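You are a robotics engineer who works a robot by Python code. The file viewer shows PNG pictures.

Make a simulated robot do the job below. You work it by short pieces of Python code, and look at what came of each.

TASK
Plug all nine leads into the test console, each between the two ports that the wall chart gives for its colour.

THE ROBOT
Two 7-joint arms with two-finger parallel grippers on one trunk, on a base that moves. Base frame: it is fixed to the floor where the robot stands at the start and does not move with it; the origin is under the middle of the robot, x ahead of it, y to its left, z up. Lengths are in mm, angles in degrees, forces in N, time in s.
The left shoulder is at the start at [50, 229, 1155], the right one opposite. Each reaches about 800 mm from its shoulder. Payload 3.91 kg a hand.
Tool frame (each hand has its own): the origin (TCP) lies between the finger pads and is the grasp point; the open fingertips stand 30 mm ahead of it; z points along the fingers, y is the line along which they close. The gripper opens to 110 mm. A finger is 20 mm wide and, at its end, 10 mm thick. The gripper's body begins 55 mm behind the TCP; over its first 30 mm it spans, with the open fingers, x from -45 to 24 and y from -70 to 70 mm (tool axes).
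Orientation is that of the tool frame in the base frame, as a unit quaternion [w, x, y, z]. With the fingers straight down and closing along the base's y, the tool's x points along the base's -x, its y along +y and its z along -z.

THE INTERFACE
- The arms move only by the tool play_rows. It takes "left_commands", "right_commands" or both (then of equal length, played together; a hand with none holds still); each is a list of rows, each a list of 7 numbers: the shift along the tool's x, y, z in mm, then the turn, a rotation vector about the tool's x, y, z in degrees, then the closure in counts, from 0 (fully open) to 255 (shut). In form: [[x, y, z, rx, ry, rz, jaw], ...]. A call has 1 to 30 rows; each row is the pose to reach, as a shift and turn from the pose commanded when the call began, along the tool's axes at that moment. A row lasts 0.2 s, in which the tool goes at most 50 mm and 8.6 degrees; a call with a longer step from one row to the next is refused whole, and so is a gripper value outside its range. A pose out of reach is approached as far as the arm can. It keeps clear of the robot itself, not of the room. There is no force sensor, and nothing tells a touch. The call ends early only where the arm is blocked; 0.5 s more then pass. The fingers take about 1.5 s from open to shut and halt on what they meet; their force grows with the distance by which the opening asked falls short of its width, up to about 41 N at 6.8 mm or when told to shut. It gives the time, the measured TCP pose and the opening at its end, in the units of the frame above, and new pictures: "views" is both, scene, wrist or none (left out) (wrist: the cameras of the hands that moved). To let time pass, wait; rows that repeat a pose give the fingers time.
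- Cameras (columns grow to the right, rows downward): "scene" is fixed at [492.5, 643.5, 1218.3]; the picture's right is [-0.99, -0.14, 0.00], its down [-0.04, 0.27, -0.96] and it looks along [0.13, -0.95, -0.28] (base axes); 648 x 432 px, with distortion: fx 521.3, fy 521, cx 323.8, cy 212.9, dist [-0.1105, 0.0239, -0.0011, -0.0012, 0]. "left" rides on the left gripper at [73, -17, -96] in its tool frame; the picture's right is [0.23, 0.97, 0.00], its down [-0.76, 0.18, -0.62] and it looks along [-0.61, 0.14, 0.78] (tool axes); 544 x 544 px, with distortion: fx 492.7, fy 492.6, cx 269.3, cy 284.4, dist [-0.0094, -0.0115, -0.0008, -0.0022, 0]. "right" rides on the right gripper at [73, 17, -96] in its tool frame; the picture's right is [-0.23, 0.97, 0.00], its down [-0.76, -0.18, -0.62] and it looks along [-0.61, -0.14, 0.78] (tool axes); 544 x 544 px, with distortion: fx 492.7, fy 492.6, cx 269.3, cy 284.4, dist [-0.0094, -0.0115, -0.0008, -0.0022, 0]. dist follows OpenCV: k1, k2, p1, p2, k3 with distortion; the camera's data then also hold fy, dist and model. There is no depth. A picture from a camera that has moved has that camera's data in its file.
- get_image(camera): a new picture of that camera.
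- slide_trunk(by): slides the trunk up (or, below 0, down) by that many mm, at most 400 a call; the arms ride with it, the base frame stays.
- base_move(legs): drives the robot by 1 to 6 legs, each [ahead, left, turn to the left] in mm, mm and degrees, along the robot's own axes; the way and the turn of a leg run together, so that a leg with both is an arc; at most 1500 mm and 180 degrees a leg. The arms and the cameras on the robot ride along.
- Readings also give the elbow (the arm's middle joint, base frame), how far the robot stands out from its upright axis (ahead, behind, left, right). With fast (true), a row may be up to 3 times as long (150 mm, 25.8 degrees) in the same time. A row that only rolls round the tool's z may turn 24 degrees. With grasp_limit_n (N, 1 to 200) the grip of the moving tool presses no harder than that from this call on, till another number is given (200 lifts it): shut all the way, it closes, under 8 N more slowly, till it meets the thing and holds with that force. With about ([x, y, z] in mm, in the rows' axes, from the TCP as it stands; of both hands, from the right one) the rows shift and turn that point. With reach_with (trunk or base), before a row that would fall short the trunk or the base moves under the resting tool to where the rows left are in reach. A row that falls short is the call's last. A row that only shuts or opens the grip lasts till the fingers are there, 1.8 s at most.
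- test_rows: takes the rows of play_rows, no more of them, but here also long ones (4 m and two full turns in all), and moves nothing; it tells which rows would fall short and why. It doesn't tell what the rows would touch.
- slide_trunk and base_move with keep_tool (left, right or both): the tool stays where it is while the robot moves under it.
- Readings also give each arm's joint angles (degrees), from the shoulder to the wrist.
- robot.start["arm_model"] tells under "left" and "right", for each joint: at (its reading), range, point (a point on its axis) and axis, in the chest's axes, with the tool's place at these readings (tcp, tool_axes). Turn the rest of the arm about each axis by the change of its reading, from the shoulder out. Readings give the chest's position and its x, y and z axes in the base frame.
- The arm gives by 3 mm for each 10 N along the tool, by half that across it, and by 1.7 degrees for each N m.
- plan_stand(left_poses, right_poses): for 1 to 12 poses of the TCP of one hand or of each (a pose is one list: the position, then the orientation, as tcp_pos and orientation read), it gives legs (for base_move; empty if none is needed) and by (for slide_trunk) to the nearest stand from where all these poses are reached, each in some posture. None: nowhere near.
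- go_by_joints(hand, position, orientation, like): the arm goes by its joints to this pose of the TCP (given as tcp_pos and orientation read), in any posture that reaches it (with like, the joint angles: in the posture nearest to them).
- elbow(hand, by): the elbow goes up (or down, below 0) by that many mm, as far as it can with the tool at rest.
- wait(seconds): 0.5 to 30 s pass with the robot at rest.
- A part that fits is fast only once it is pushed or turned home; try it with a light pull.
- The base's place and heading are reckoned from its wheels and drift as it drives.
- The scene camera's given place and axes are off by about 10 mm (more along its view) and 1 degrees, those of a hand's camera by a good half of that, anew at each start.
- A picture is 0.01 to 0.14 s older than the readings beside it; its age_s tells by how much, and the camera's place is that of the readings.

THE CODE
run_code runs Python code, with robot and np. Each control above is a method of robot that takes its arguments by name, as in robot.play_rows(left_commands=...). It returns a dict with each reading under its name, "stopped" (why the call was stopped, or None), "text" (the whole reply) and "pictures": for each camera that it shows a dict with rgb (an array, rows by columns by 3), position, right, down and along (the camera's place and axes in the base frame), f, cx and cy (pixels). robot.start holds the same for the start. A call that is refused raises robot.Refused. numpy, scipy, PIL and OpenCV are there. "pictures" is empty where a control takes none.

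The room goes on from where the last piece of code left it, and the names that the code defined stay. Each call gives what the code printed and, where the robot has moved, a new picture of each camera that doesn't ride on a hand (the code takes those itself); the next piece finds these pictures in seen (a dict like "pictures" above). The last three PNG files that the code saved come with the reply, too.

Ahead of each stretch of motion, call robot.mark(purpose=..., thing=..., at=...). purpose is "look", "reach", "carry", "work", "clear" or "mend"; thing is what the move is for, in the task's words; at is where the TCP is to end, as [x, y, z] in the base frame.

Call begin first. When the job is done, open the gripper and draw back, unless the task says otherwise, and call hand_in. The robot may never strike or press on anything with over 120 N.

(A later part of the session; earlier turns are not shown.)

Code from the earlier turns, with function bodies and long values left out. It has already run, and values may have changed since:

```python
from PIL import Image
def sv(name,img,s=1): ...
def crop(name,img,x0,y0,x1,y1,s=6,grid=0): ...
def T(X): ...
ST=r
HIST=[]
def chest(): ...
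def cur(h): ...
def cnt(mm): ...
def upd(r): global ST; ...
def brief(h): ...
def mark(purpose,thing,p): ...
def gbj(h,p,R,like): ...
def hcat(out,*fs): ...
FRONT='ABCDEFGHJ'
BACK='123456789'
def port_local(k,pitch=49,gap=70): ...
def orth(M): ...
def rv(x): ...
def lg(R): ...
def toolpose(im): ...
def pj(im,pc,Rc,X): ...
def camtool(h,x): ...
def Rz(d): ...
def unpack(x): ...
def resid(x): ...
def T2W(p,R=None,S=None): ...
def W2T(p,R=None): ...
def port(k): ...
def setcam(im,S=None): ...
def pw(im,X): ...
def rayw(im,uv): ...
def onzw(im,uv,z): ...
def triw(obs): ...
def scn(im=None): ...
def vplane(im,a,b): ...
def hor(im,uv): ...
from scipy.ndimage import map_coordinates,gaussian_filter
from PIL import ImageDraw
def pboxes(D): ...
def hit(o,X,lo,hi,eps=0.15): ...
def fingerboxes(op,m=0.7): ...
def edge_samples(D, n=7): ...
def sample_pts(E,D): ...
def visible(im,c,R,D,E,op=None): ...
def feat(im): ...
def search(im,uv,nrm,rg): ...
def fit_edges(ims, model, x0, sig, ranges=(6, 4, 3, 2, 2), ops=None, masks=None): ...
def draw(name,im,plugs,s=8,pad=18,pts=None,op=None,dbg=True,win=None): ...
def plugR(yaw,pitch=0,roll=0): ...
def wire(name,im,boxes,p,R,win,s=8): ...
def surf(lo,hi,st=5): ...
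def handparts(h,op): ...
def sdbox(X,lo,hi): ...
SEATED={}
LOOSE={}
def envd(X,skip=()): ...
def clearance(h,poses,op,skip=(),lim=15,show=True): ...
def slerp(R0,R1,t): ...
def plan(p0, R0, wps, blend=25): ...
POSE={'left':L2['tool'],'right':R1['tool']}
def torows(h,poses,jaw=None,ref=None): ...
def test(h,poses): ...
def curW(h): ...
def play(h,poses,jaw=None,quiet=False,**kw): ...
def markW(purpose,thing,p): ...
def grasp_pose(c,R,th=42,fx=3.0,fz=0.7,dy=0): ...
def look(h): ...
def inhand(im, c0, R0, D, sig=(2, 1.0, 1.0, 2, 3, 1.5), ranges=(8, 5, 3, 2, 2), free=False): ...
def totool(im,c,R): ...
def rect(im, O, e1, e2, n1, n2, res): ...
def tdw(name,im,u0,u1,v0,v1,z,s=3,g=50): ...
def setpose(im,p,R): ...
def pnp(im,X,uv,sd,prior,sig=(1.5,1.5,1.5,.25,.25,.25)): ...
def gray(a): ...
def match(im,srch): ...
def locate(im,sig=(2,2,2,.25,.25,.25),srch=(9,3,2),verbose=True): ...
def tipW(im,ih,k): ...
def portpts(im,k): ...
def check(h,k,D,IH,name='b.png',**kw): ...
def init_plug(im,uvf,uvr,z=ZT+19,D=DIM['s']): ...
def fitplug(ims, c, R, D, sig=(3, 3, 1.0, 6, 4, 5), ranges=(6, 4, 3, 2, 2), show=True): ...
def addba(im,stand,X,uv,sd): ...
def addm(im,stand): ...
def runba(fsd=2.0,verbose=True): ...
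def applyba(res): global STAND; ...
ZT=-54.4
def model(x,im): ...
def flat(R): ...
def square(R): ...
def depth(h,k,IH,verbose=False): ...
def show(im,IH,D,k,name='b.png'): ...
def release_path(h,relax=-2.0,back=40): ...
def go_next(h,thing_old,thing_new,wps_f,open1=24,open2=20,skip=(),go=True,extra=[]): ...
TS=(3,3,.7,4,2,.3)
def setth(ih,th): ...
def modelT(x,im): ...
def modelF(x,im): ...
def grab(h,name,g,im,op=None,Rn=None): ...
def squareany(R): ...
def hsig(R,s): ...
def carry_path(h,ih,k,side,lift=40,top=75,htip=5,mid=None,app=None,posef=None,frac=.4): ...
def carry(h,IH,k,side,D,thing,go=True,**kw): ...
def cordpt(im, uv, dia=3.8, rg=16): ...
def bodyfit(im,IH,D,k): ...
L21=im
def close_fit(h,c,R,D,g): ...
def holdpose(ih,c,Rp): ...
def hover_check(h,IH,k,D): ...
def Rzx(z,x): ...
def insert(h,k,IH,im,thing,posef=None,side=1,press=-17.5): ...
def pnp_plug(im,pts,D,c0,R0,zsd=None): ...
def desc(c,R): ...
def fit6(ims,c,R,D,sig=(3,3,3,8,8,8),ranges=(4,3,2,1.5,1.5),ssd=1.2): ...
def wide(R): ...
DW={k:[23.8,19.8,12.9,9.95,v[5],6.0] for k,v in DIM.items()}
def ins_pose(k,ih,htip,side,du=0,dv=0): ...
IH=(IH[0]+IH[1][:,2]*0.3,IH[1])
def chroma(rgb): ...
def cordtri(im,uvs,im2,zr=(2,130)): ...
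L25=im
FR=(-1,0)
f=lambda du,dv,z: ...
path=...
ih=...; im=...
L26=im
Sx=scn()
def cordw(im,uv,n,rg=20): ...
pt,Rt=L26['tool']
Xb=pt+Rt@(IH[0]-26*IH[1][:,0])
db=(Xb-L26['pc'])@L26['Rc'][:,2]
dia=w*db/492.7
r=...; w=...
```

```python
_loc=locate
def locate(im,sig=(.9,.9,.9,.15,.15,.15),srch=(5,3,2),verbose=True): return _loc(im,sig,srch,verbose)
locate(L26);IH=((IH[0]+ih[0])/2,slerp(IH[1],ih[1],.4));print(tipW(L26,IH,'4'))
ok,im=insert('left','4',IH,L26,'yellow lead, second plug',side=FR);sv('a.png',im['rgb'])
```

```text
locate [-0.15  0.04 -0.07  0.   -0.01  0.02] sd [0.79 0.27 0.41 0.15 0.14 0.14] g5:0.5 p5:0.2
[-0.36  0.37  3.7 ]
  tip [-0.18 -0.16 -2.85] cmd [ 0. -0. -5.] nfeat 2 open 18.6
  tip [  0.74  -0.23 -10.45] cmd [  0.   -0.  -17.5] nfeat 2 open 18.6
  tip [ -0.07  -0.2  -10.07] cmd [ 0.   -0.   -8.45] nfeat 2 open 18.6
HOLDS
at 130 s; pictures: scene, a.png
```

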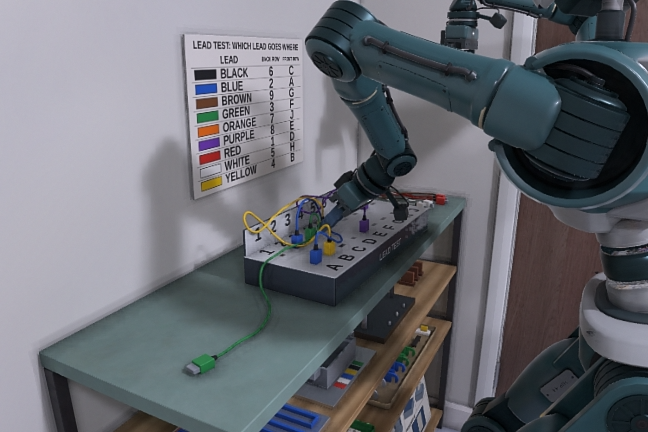

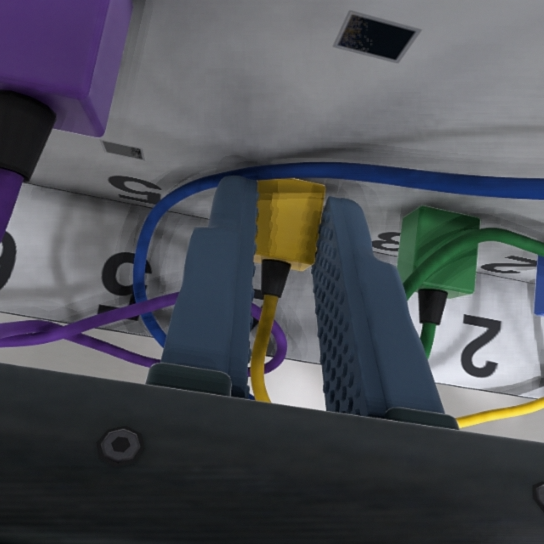

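```python
def seatedpose(k): return port(k)+[0,0,11.95],np.array([[0,0,-1.],[-1,0,0],[0,1,0]]).T
print(pw(im,port('D')),[(a[0],round(a[4],2)) for a in match(im,5)])
def show_map(im,name='a.png',s=2):
    I=Image.fromarray(np.clip(im['rgb']*1.3,0,255).astype(np.uint8)).resize((544*s,544*s),Image.BICUBIC);dd=ImageDraw.Draw(I)
    for k in FRONT+BACK:
        if (port(k)-im['pc'])@im['Rc'][:,2]<25: continue
        if k in SEATED:
            c,R=seatedpose(k);D=[23.9,14,20,0.01,6,6];E=edge_samples(D);E=E[E[:,0]==0];ok,_=visible(im,c,R,D,E,im['st'][im['cam']+'_opening']);q=pw(im,c+sample_pts(E[ok],D)@R.T)
        else: q=portpts(im,k)
        for X,Y in (q+.5)*s:
            if abs(X)<3000 and abs(Y)<3000: dd.ellipse([X-1.3,Y-1.3,X+1.3,Y+1.3],fill=(0,255,255) if k in SEATED else (255,0,0))
    I.save(name)
show_map(im)
```

```text
[[374.6   38.25]] [('pD', np.float32(0.98)), ('p5', np.float32(0.94))]
at 130 s; pictures: a.png
```

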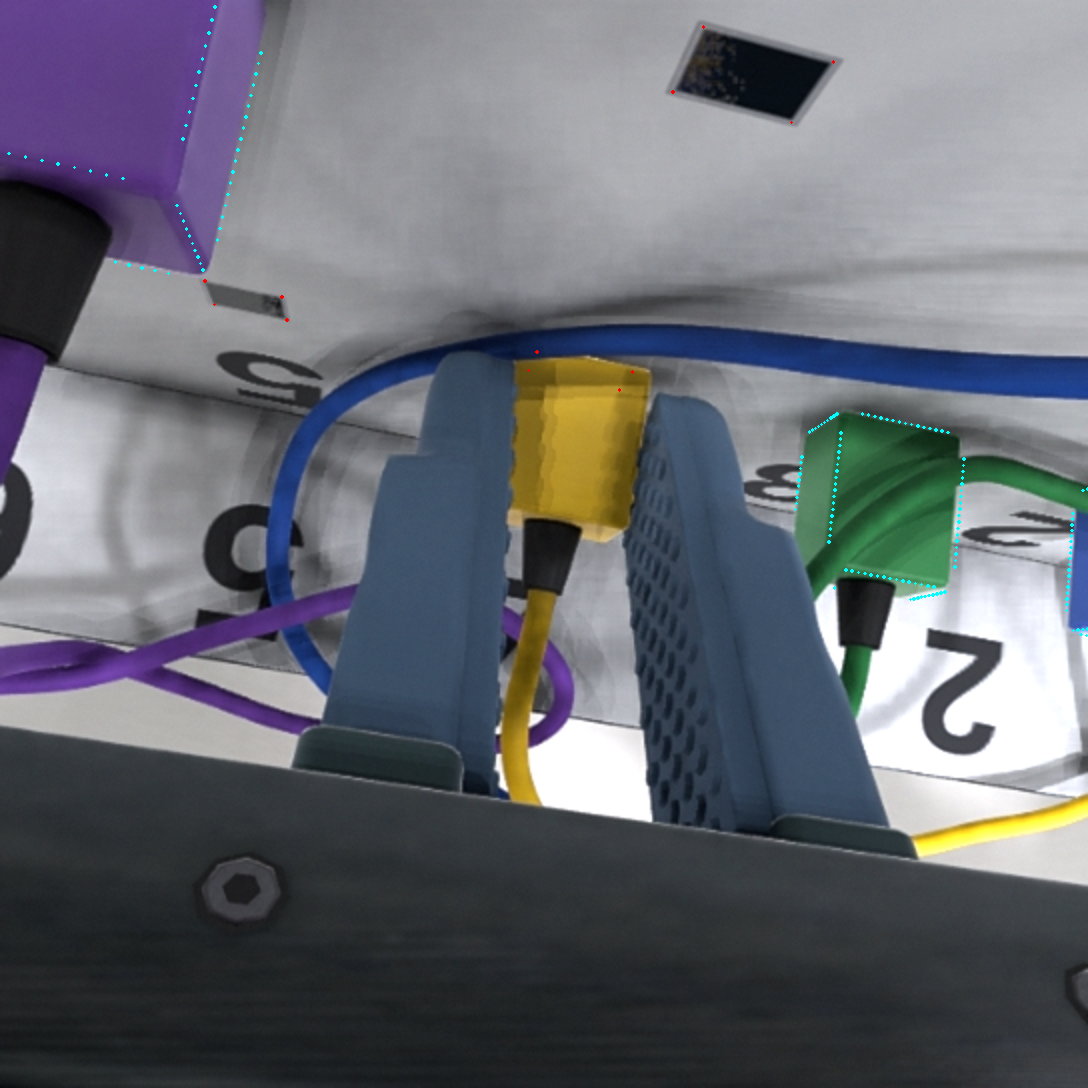

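```python
SEATED['4']='yellow'
Sx=scn();c=onzw(Sx,(204,358.5),ZT+13);print(c)
LOOSE['G2']=(np.array([c[0],c[1],-47.8]),plugR(82),DW['l'])
g=grasp_pose(*LOOSE['G2'][:2],th=43,fx=1,fz=3)
POSE['left']=(POSE['left'][0],POSE['left'][1])
ok=go_next('left','yellow lead, second plug','green lead, second plug',lambda b,R:[(b+[-45,20,75],slerp(R,g[1],.15),40,45),(np.array([-60,300,140.]),slerp(R,g[1],.7),45,70),(g[0]+[0,-10,90],g[1],35,20),(g[0]+[0,0,45],g[1],16)],open1=28,open2=36,skip=('4','G2'),extra=[g])
if ok:
    im=look('left');sv('a.png',im['rgb']);crop('b.png',scn()['rgb'],220,170,440,320,5)
```

```text
[-25.33 475.89 -41.4 ]
clear {'tips-table': (2.3, 21), 'tips-s3': (10.5, 0)}
test: every row is in reach
left at [-27.8 455.6  21.3] err [0.4 0.4 0.6] [ 0.   0.3 -0.1] open 35.6 q [ 102   45 -131  106   62  -96  -33] elb [-196.  519.  315.] chz 1153.2 t 135.5
at 136 s; pictures: scene, a.png, b.png
```

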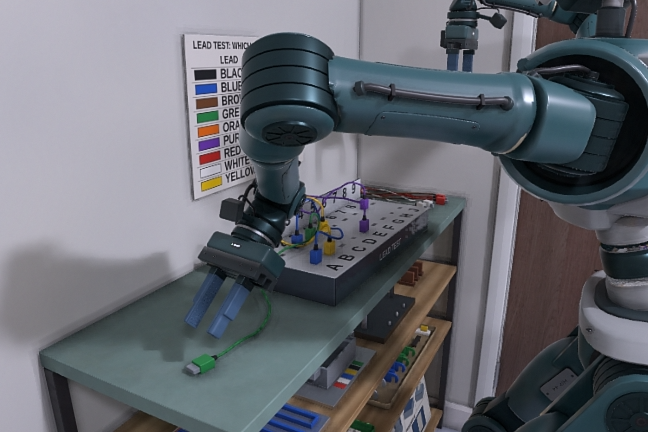

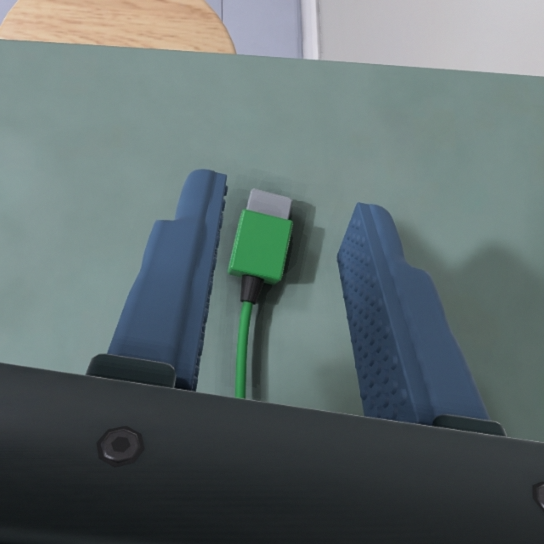

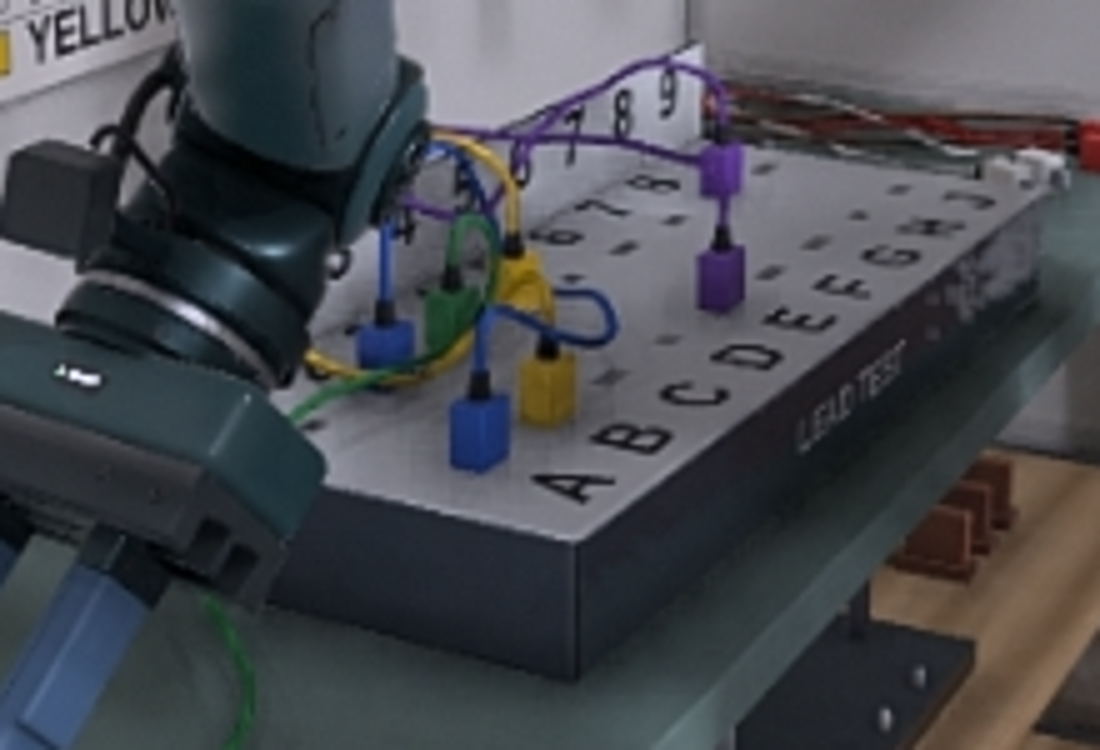

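```python
L27=im
c,y=init_plug(L27,(268,215),(254.5,276),z=-41.3);c[2]=-47.8
P_=fitplug([L27],c,plugR(y),DW['l'],sig=TS);draw('a.png',L27,[P_],pad=20)
LOOSE['G2']=(P_[0],flat(P_[1]),DW['l'])
g=grasp_pose(*LOOSE['G2'][:2],th=43,fx=1,fz=3.3)
im,IH=grab('left','G2',g,L27,op=30)
LOOSE.pop('G2');IH=(IH[0]+IH[1][:,2]*0.3,IH[1]);POSE['left']=curW('left')
p,R=POSE['left'];Rv=Rzx((0.05,0,-1),(-1,0,0));via=np.array([-40,-45,165.])
path=plan(p,R,[(p+[0,0,60],R,18,25),(np.array([30,300,190.]),slerp(R,Rv,.45),35,70),(np.array([50,80,215.]),Rv,35,70),(via,Rv,30)])
fin=[ins_pose('F',IH,z,FR) for z in(60,5,-17)]
clearance('left',path+fin[:2],19);r=test('left',path+fin)
```

```text
init len 24.1
plug [-25.75 479.66 -47.76] yaw 79.4 nose-down -0.6 y-axis tilt 0.1 sd [0.1  0.16 0.52 0.32 0.75 0.28] rms 0.30
clear {'tips-table': (2.6, 3)}
left at [-28.3 458.5 -23.4] err [ 1.3 -0.6  0.6] [ 0.2 -0.1 -0. ] open 18.7 q [  94   45 -129  104   55  -93  -32] elb [-193.  522.  283.] chz 1151.4 t 138.4
nominal [-3.1   0.05 31.52]
inhand corr [ 0.23 -0.02 -0.79  0.04 -0.82  0.09] sd [0.21 0.14 0.54 0.47 0.63 0.41] rms 0.34 | centre [-3.52  0.07 32.23] tip [11.72  0.04 48.1 ] theta 43.8
clear {}
test: every row is in reach
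at 138 s; pictures: scene, a.png, b.png
```

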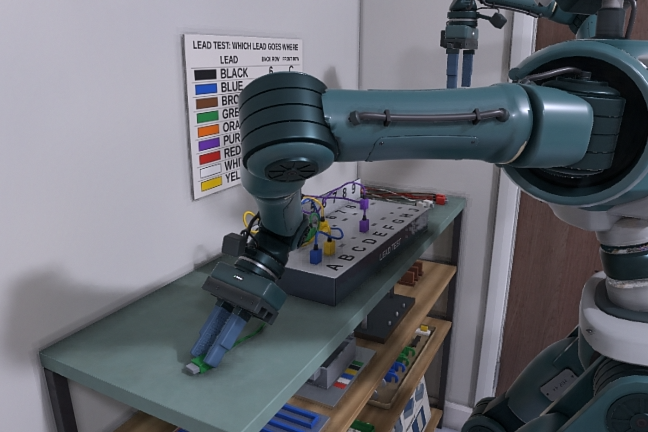

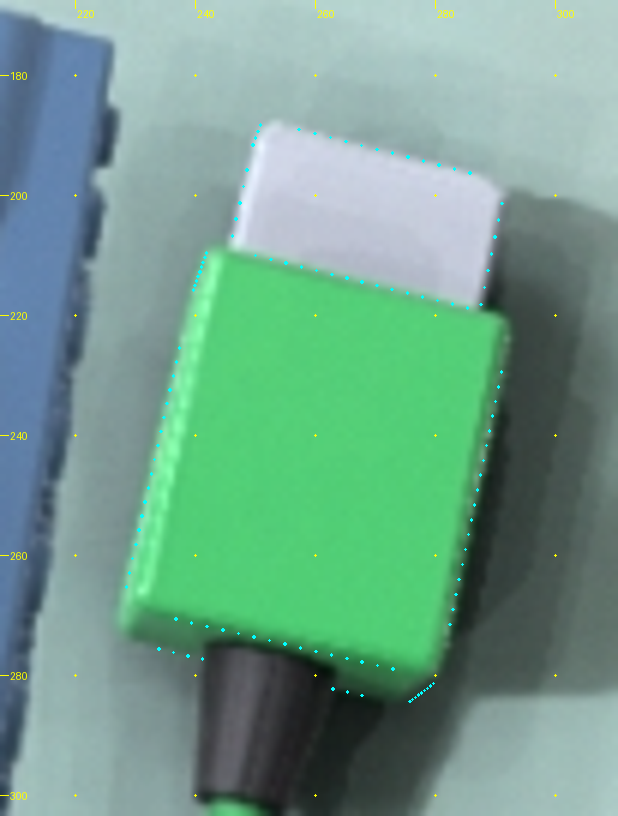

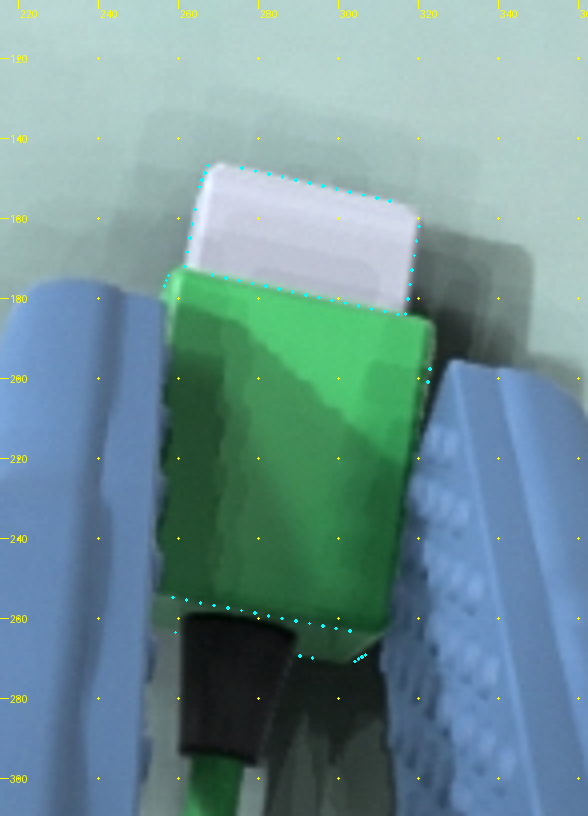

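```python
markW('carry','green lead, second plug, to port F',fin[1][0]);play('left',path)
im=look('left');locate(im);show_map(im);crop('b.png',scn()['rgb'],220,120,440,320,4)
```

```text
left at [-40.1 -45.5 165.6] err [-0.1 -0.5  0.6] [-0.2  0.  -0.2] open 18.7 q [ 111  -10 -102   70  112  -83   76] elb [-139.  240.  381.] chz 1149.5 t 143.3
locate [ 0.28 -0.15  0.75  0.05  0.01 -0.04] sd [0.32 0.35 0.19 0.1  0.11 0.05] gD:0.2 pD:0.1 pF:0.1 pG:0.1 pH:0.1 g3:0.3 g7:0.1 p7:0.0 g8:0.2
at 143 s; pictures: scene, a.png, b.png
```

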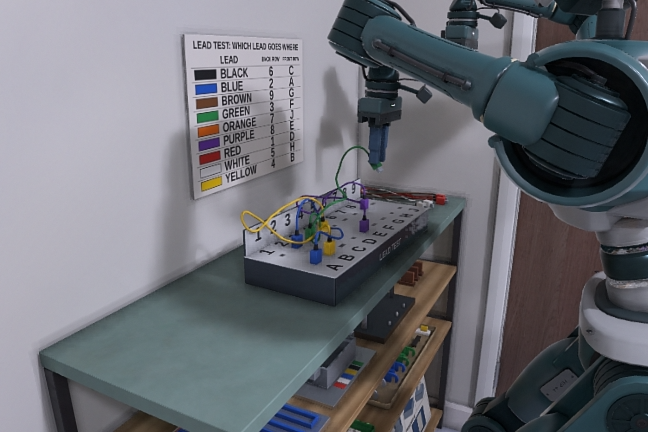

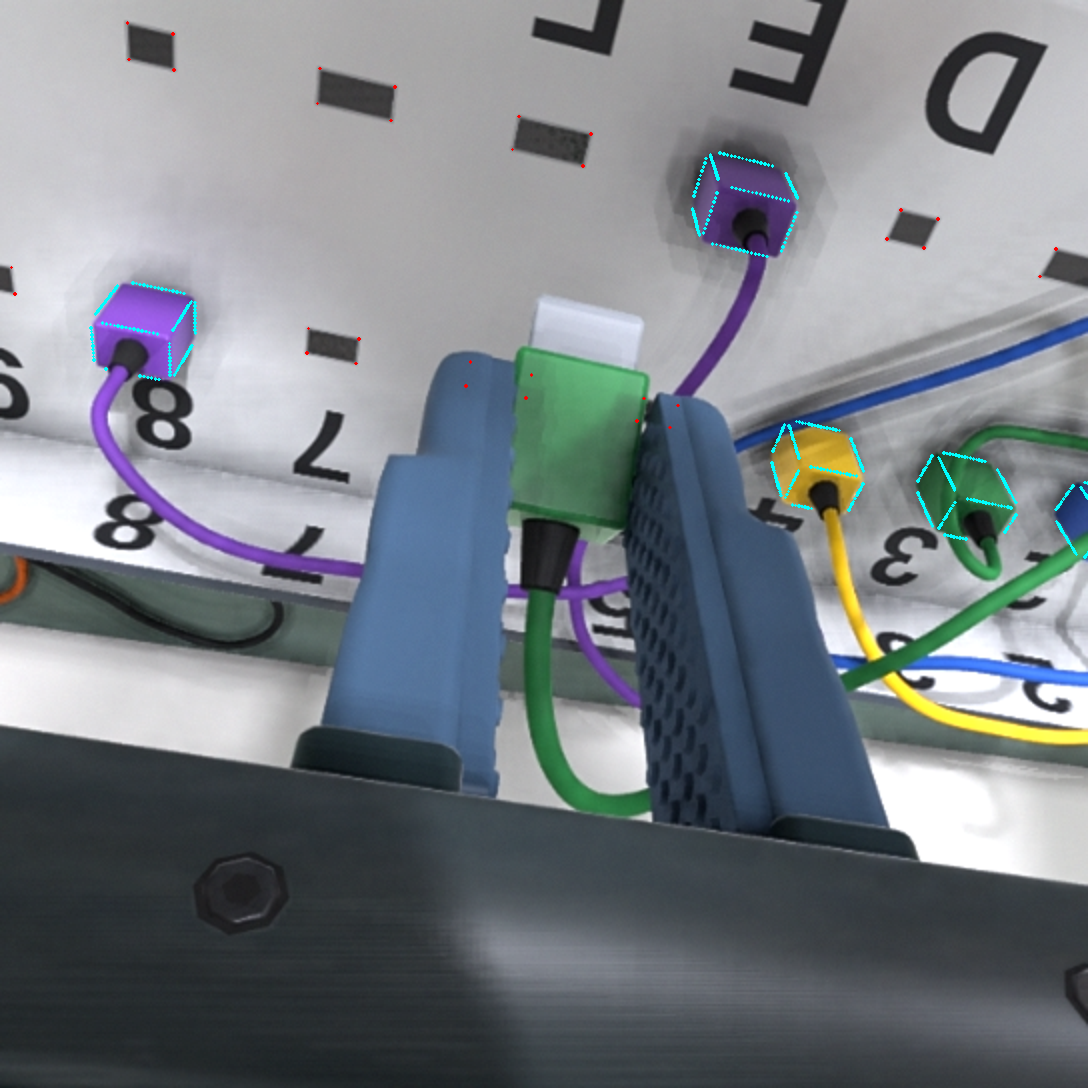

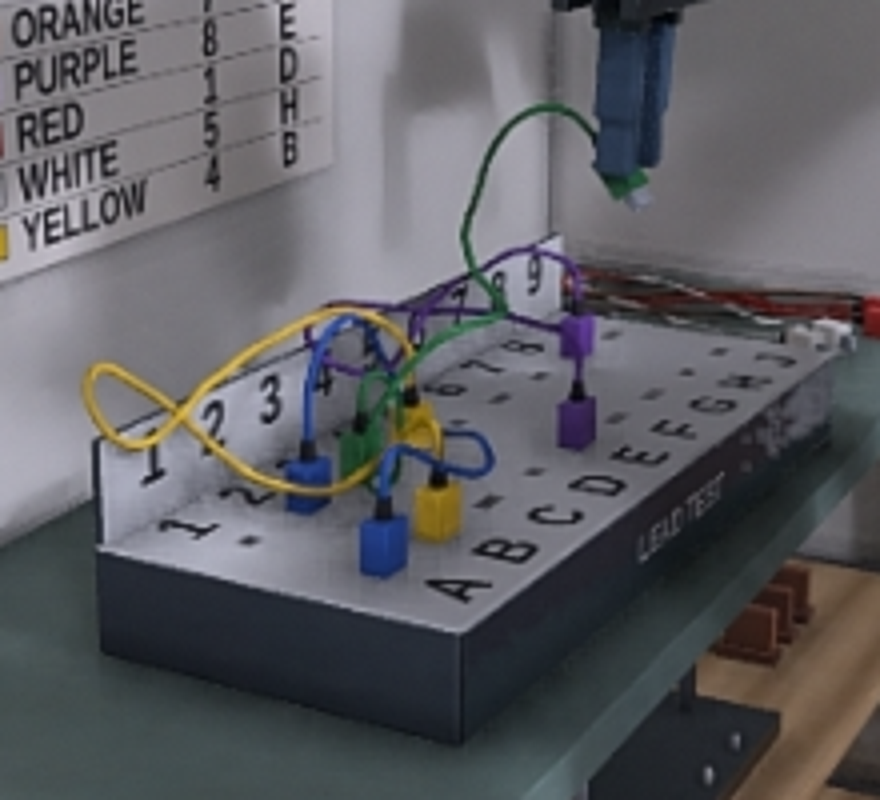

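```python
POSE['left']=im['tool']
f=lambda du,dv,z: ins_pose('F',IH,z,FR,du,dv)
path=plan(*POSE['left'],[(*f(0,0,50),25,25),(*f(0,0,16),16,5),(*f(0,0,4.5),8)])
clearance('left',path,19);r=test('left',path+[f(0,0,-17)])
if 'every row' in r['text']:
    play('left',path);im,ih=hover_check('left',IH,'F',DW['l'])
```

```text
clear {}
test: every row is in reach
left at [-60.6 -49.4  47.4] err [-1.  -0.2  0.1] [0.1 0.1 0.2] open 18.7 q [ 105  -18 -117   96   60  -77  123] elb [-142.  202.  342.] chz 1150.3 t 145.5
locate [ 0.26 -0.21  0.19  0.1   0.09 -0.01] sd [0.41 0.15 0.26 0.13 0.11 0.1 ] gF:0.4 pG:0.7 g7:0.6 p7:0.2
inhand corr [-0.05 -0.3  -0.69 -0.14  0.88 -0.44] sd [0.3  0.15 0.73 0.48 1.08 0.45] rms 0.37 | centre [-3.84  0.38 32.46] tip [11.15  0.51 48.57] theta 42.9
tip [-0.6   0.18  4.26] refit [0.43 0.66 4.31]
at 145 s; pictures: scene, b.png, a.png
```

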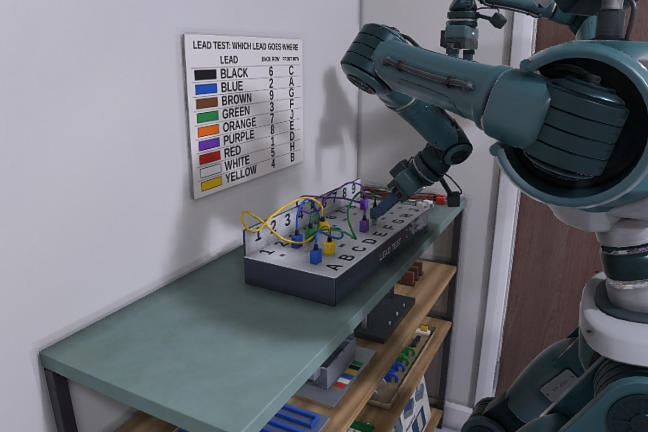

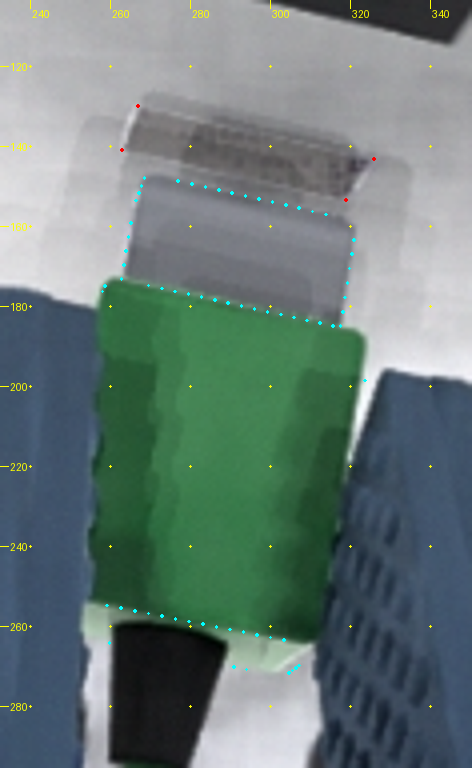

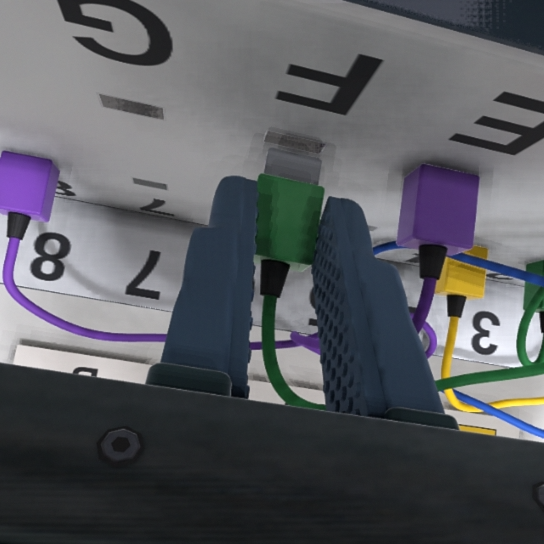

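```python
IH=(IH[0]*0.6+ih[0]*0.4,slerp(IH[1],ih[1],.4));print(tipW(im,IH,'F'))
ok,im=insert('left','F',IH,im,'green lead, second plug',side=FR);show_map(im,s=1)
Rn=look('right');sv('b.png',Rn['rgb'],2)
```

```text
[-0.18  0.37  4.28]
  tip [-0.34 -0.31 -3.36] cmd [ 0.  0. -5.] nfeat 5 open 18.7
  tip [-0.6  -0.36 -9.85] cmd [  0.    0.  -17.5] nfeat 5 open 18.7
  tip [-0.52 -0.37 -9.94] cmd [ 0.    0.   -7.85] nfeat 5 open 18.7
HOLDS
at 148 s; pictures: scene, a.png, b.png
```

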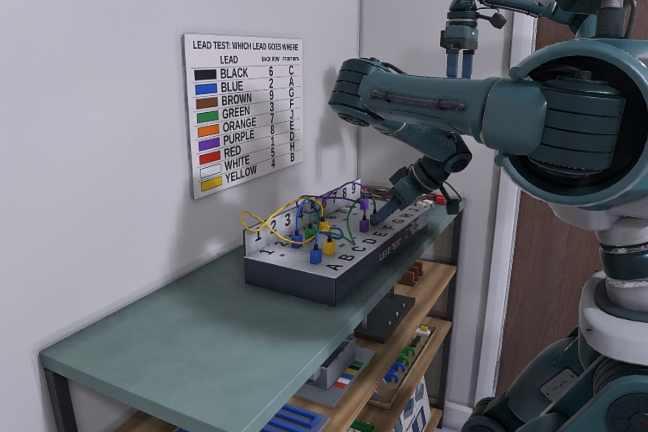

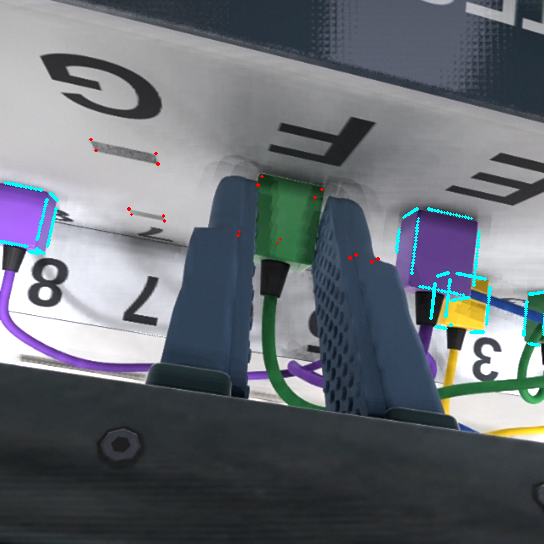

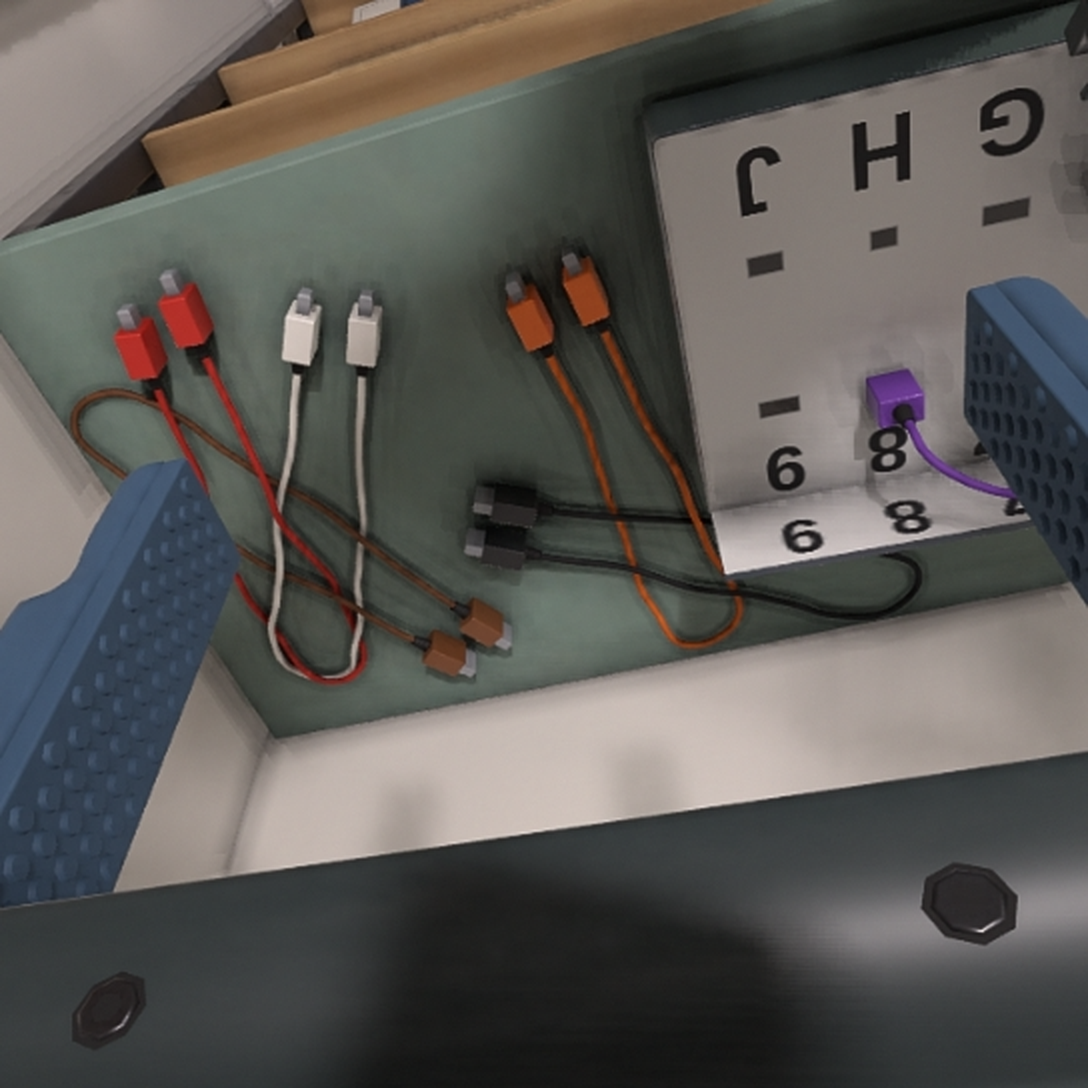

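```python
SEATED['F']='green';LF=im
crop('c.png',np.clip(im['rgb']*1.3,0,255),235,150,345,215,7,10)
locate(Rn);R2=Rn
tdw('a.png',R2,-110,270,-580,-90,ZT+6,2.8,20)
crop('b.png',np.clip(R2['rgb']*1.5,0,255),20,120,280,360,5,10)
```

```text
locate [-0.44 -0.51 -0.1  -0.08  0.04  0.03] sd [0.55 0.59 0.56 0.1  0.1  0.07] gG:0.1 pG:0.0 gH:0.1 pH:0.0 gJ:0.1 pJ:0.1 g8:0.2 g9:0.1 p9:0.0
at 148 s; pictures: c.png, a.png, b.png
```

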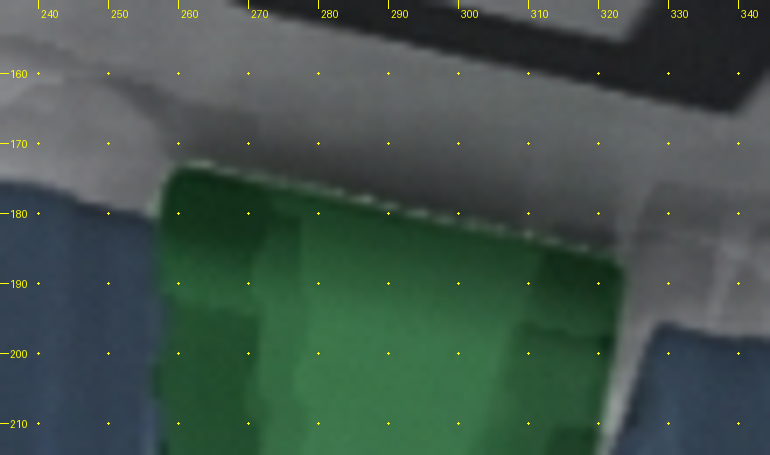

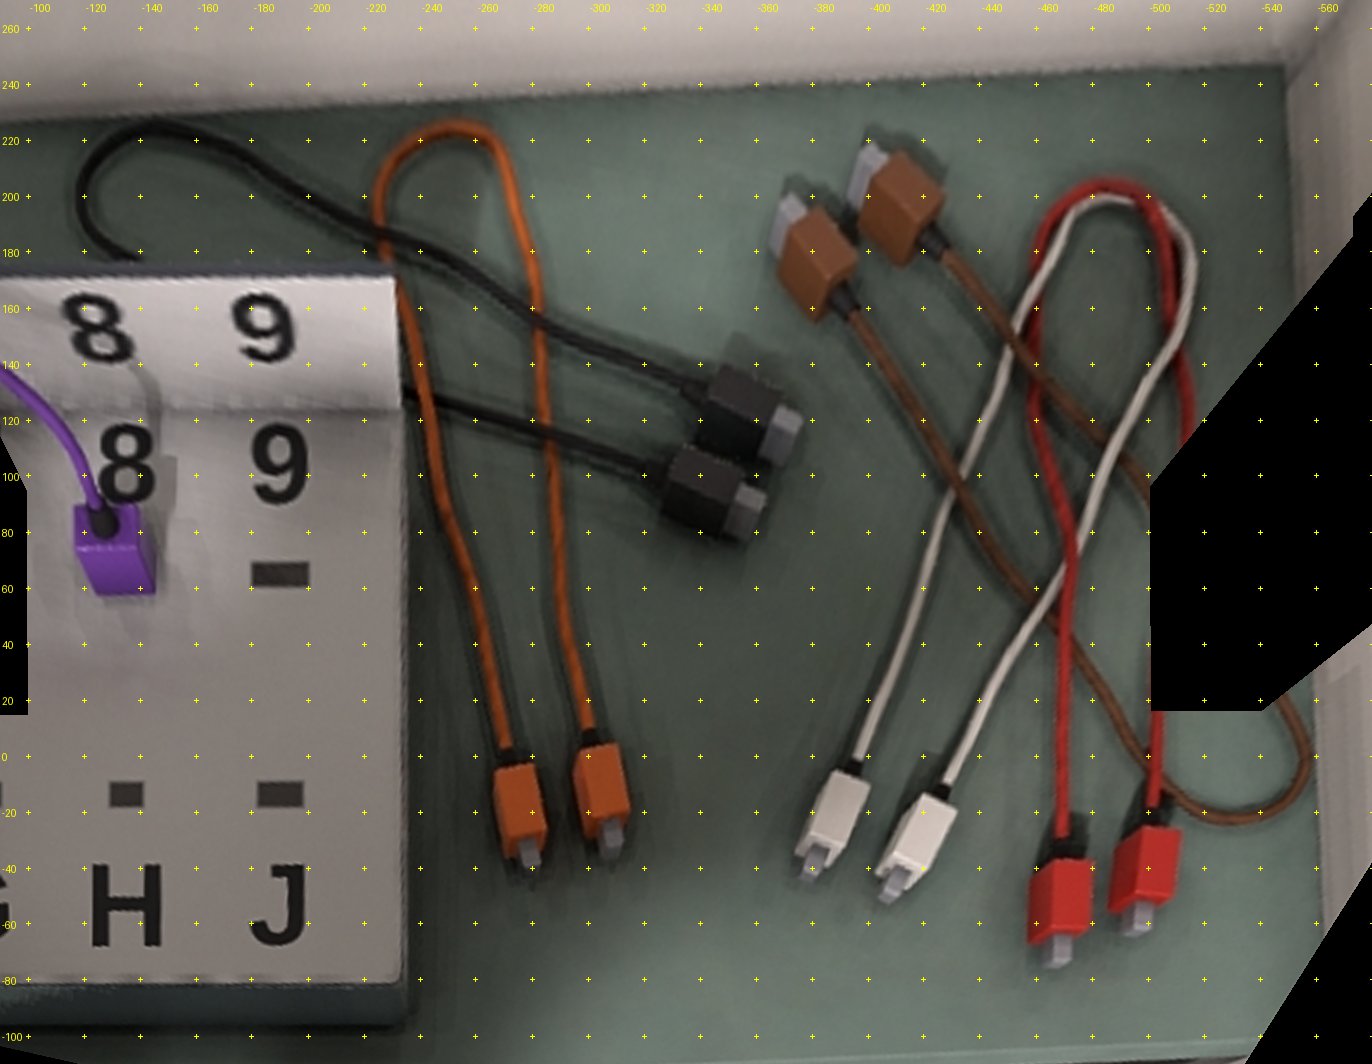

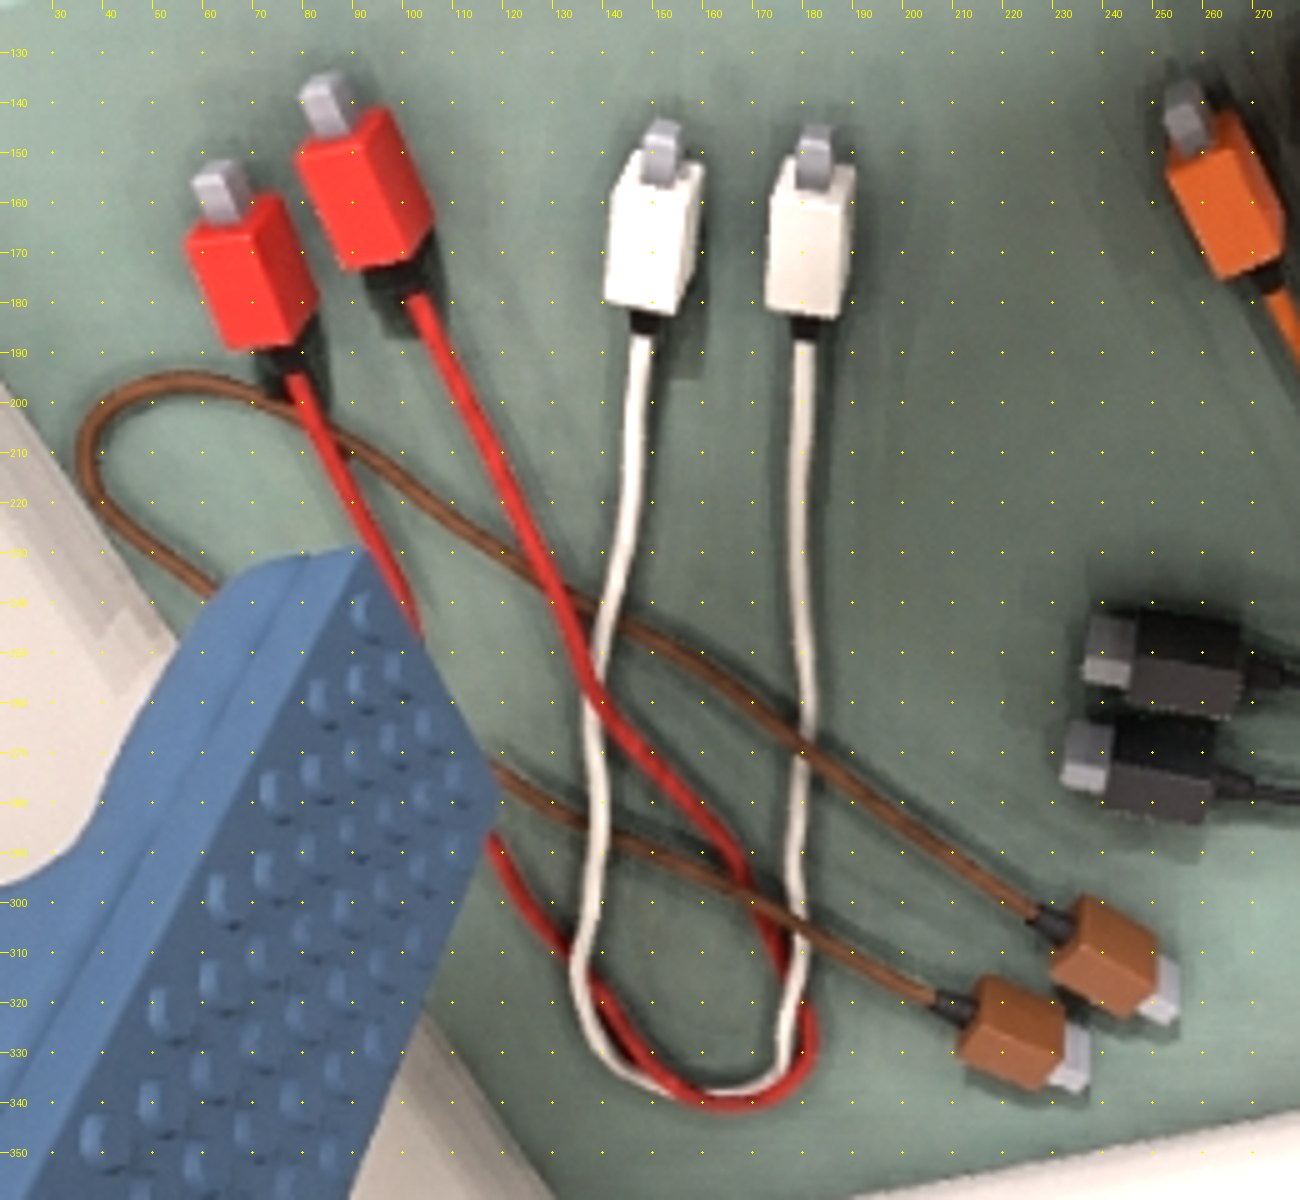

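```python
cands=[i for i,p in enumerate(HIST) if p['cam']=='left' and 'pc' in p and abs(p['st']['time_s']-80)<0.5 or (p['cam']=='left' and abs(p['st']['time_s']-82.8)<0.3) or (p['cam']=='left' and abs(p['st']['time_s']-117.5)<0.2)]
print(cands,[HIST[i]['st']['time_s'] for i in cands])
K1,K2,K3=[HIST[i] for i in cands[:3]]
crop('c1.png',np.clip(K1['rgb']*1.5,0,255),0,0,200,260,3,20);crop('c2.png',np.clip(K2['rgb']*1.5,0,255),300,60,544,430,2,20);crop('c3.png',np.clip(L21['rgb']*1.5,0,255),0,0,140,140,4,20);hcat('a.png','c1.png','c2.png','c3.png')
Sx=scn();crop('b.png',np.clip(Sx['rgb']*1.5,0,255),400,230,648,432,5,20)
print('robot W',T2W(T(np.r_[ST['robot x, y, heading'][:2],0])),ST['robot x, y, heading'],'chest',T2W(T(ST['chest position'])))
```

```text
[39, 40, 54] [80.0, 82.8, 117.5]
robot W [-473.09   86.66 -874.72] [165.4, -127.1, -22.4] chest [-472.74   82.16  278.38]
at 148 s; pictures: a.png, b.png
```

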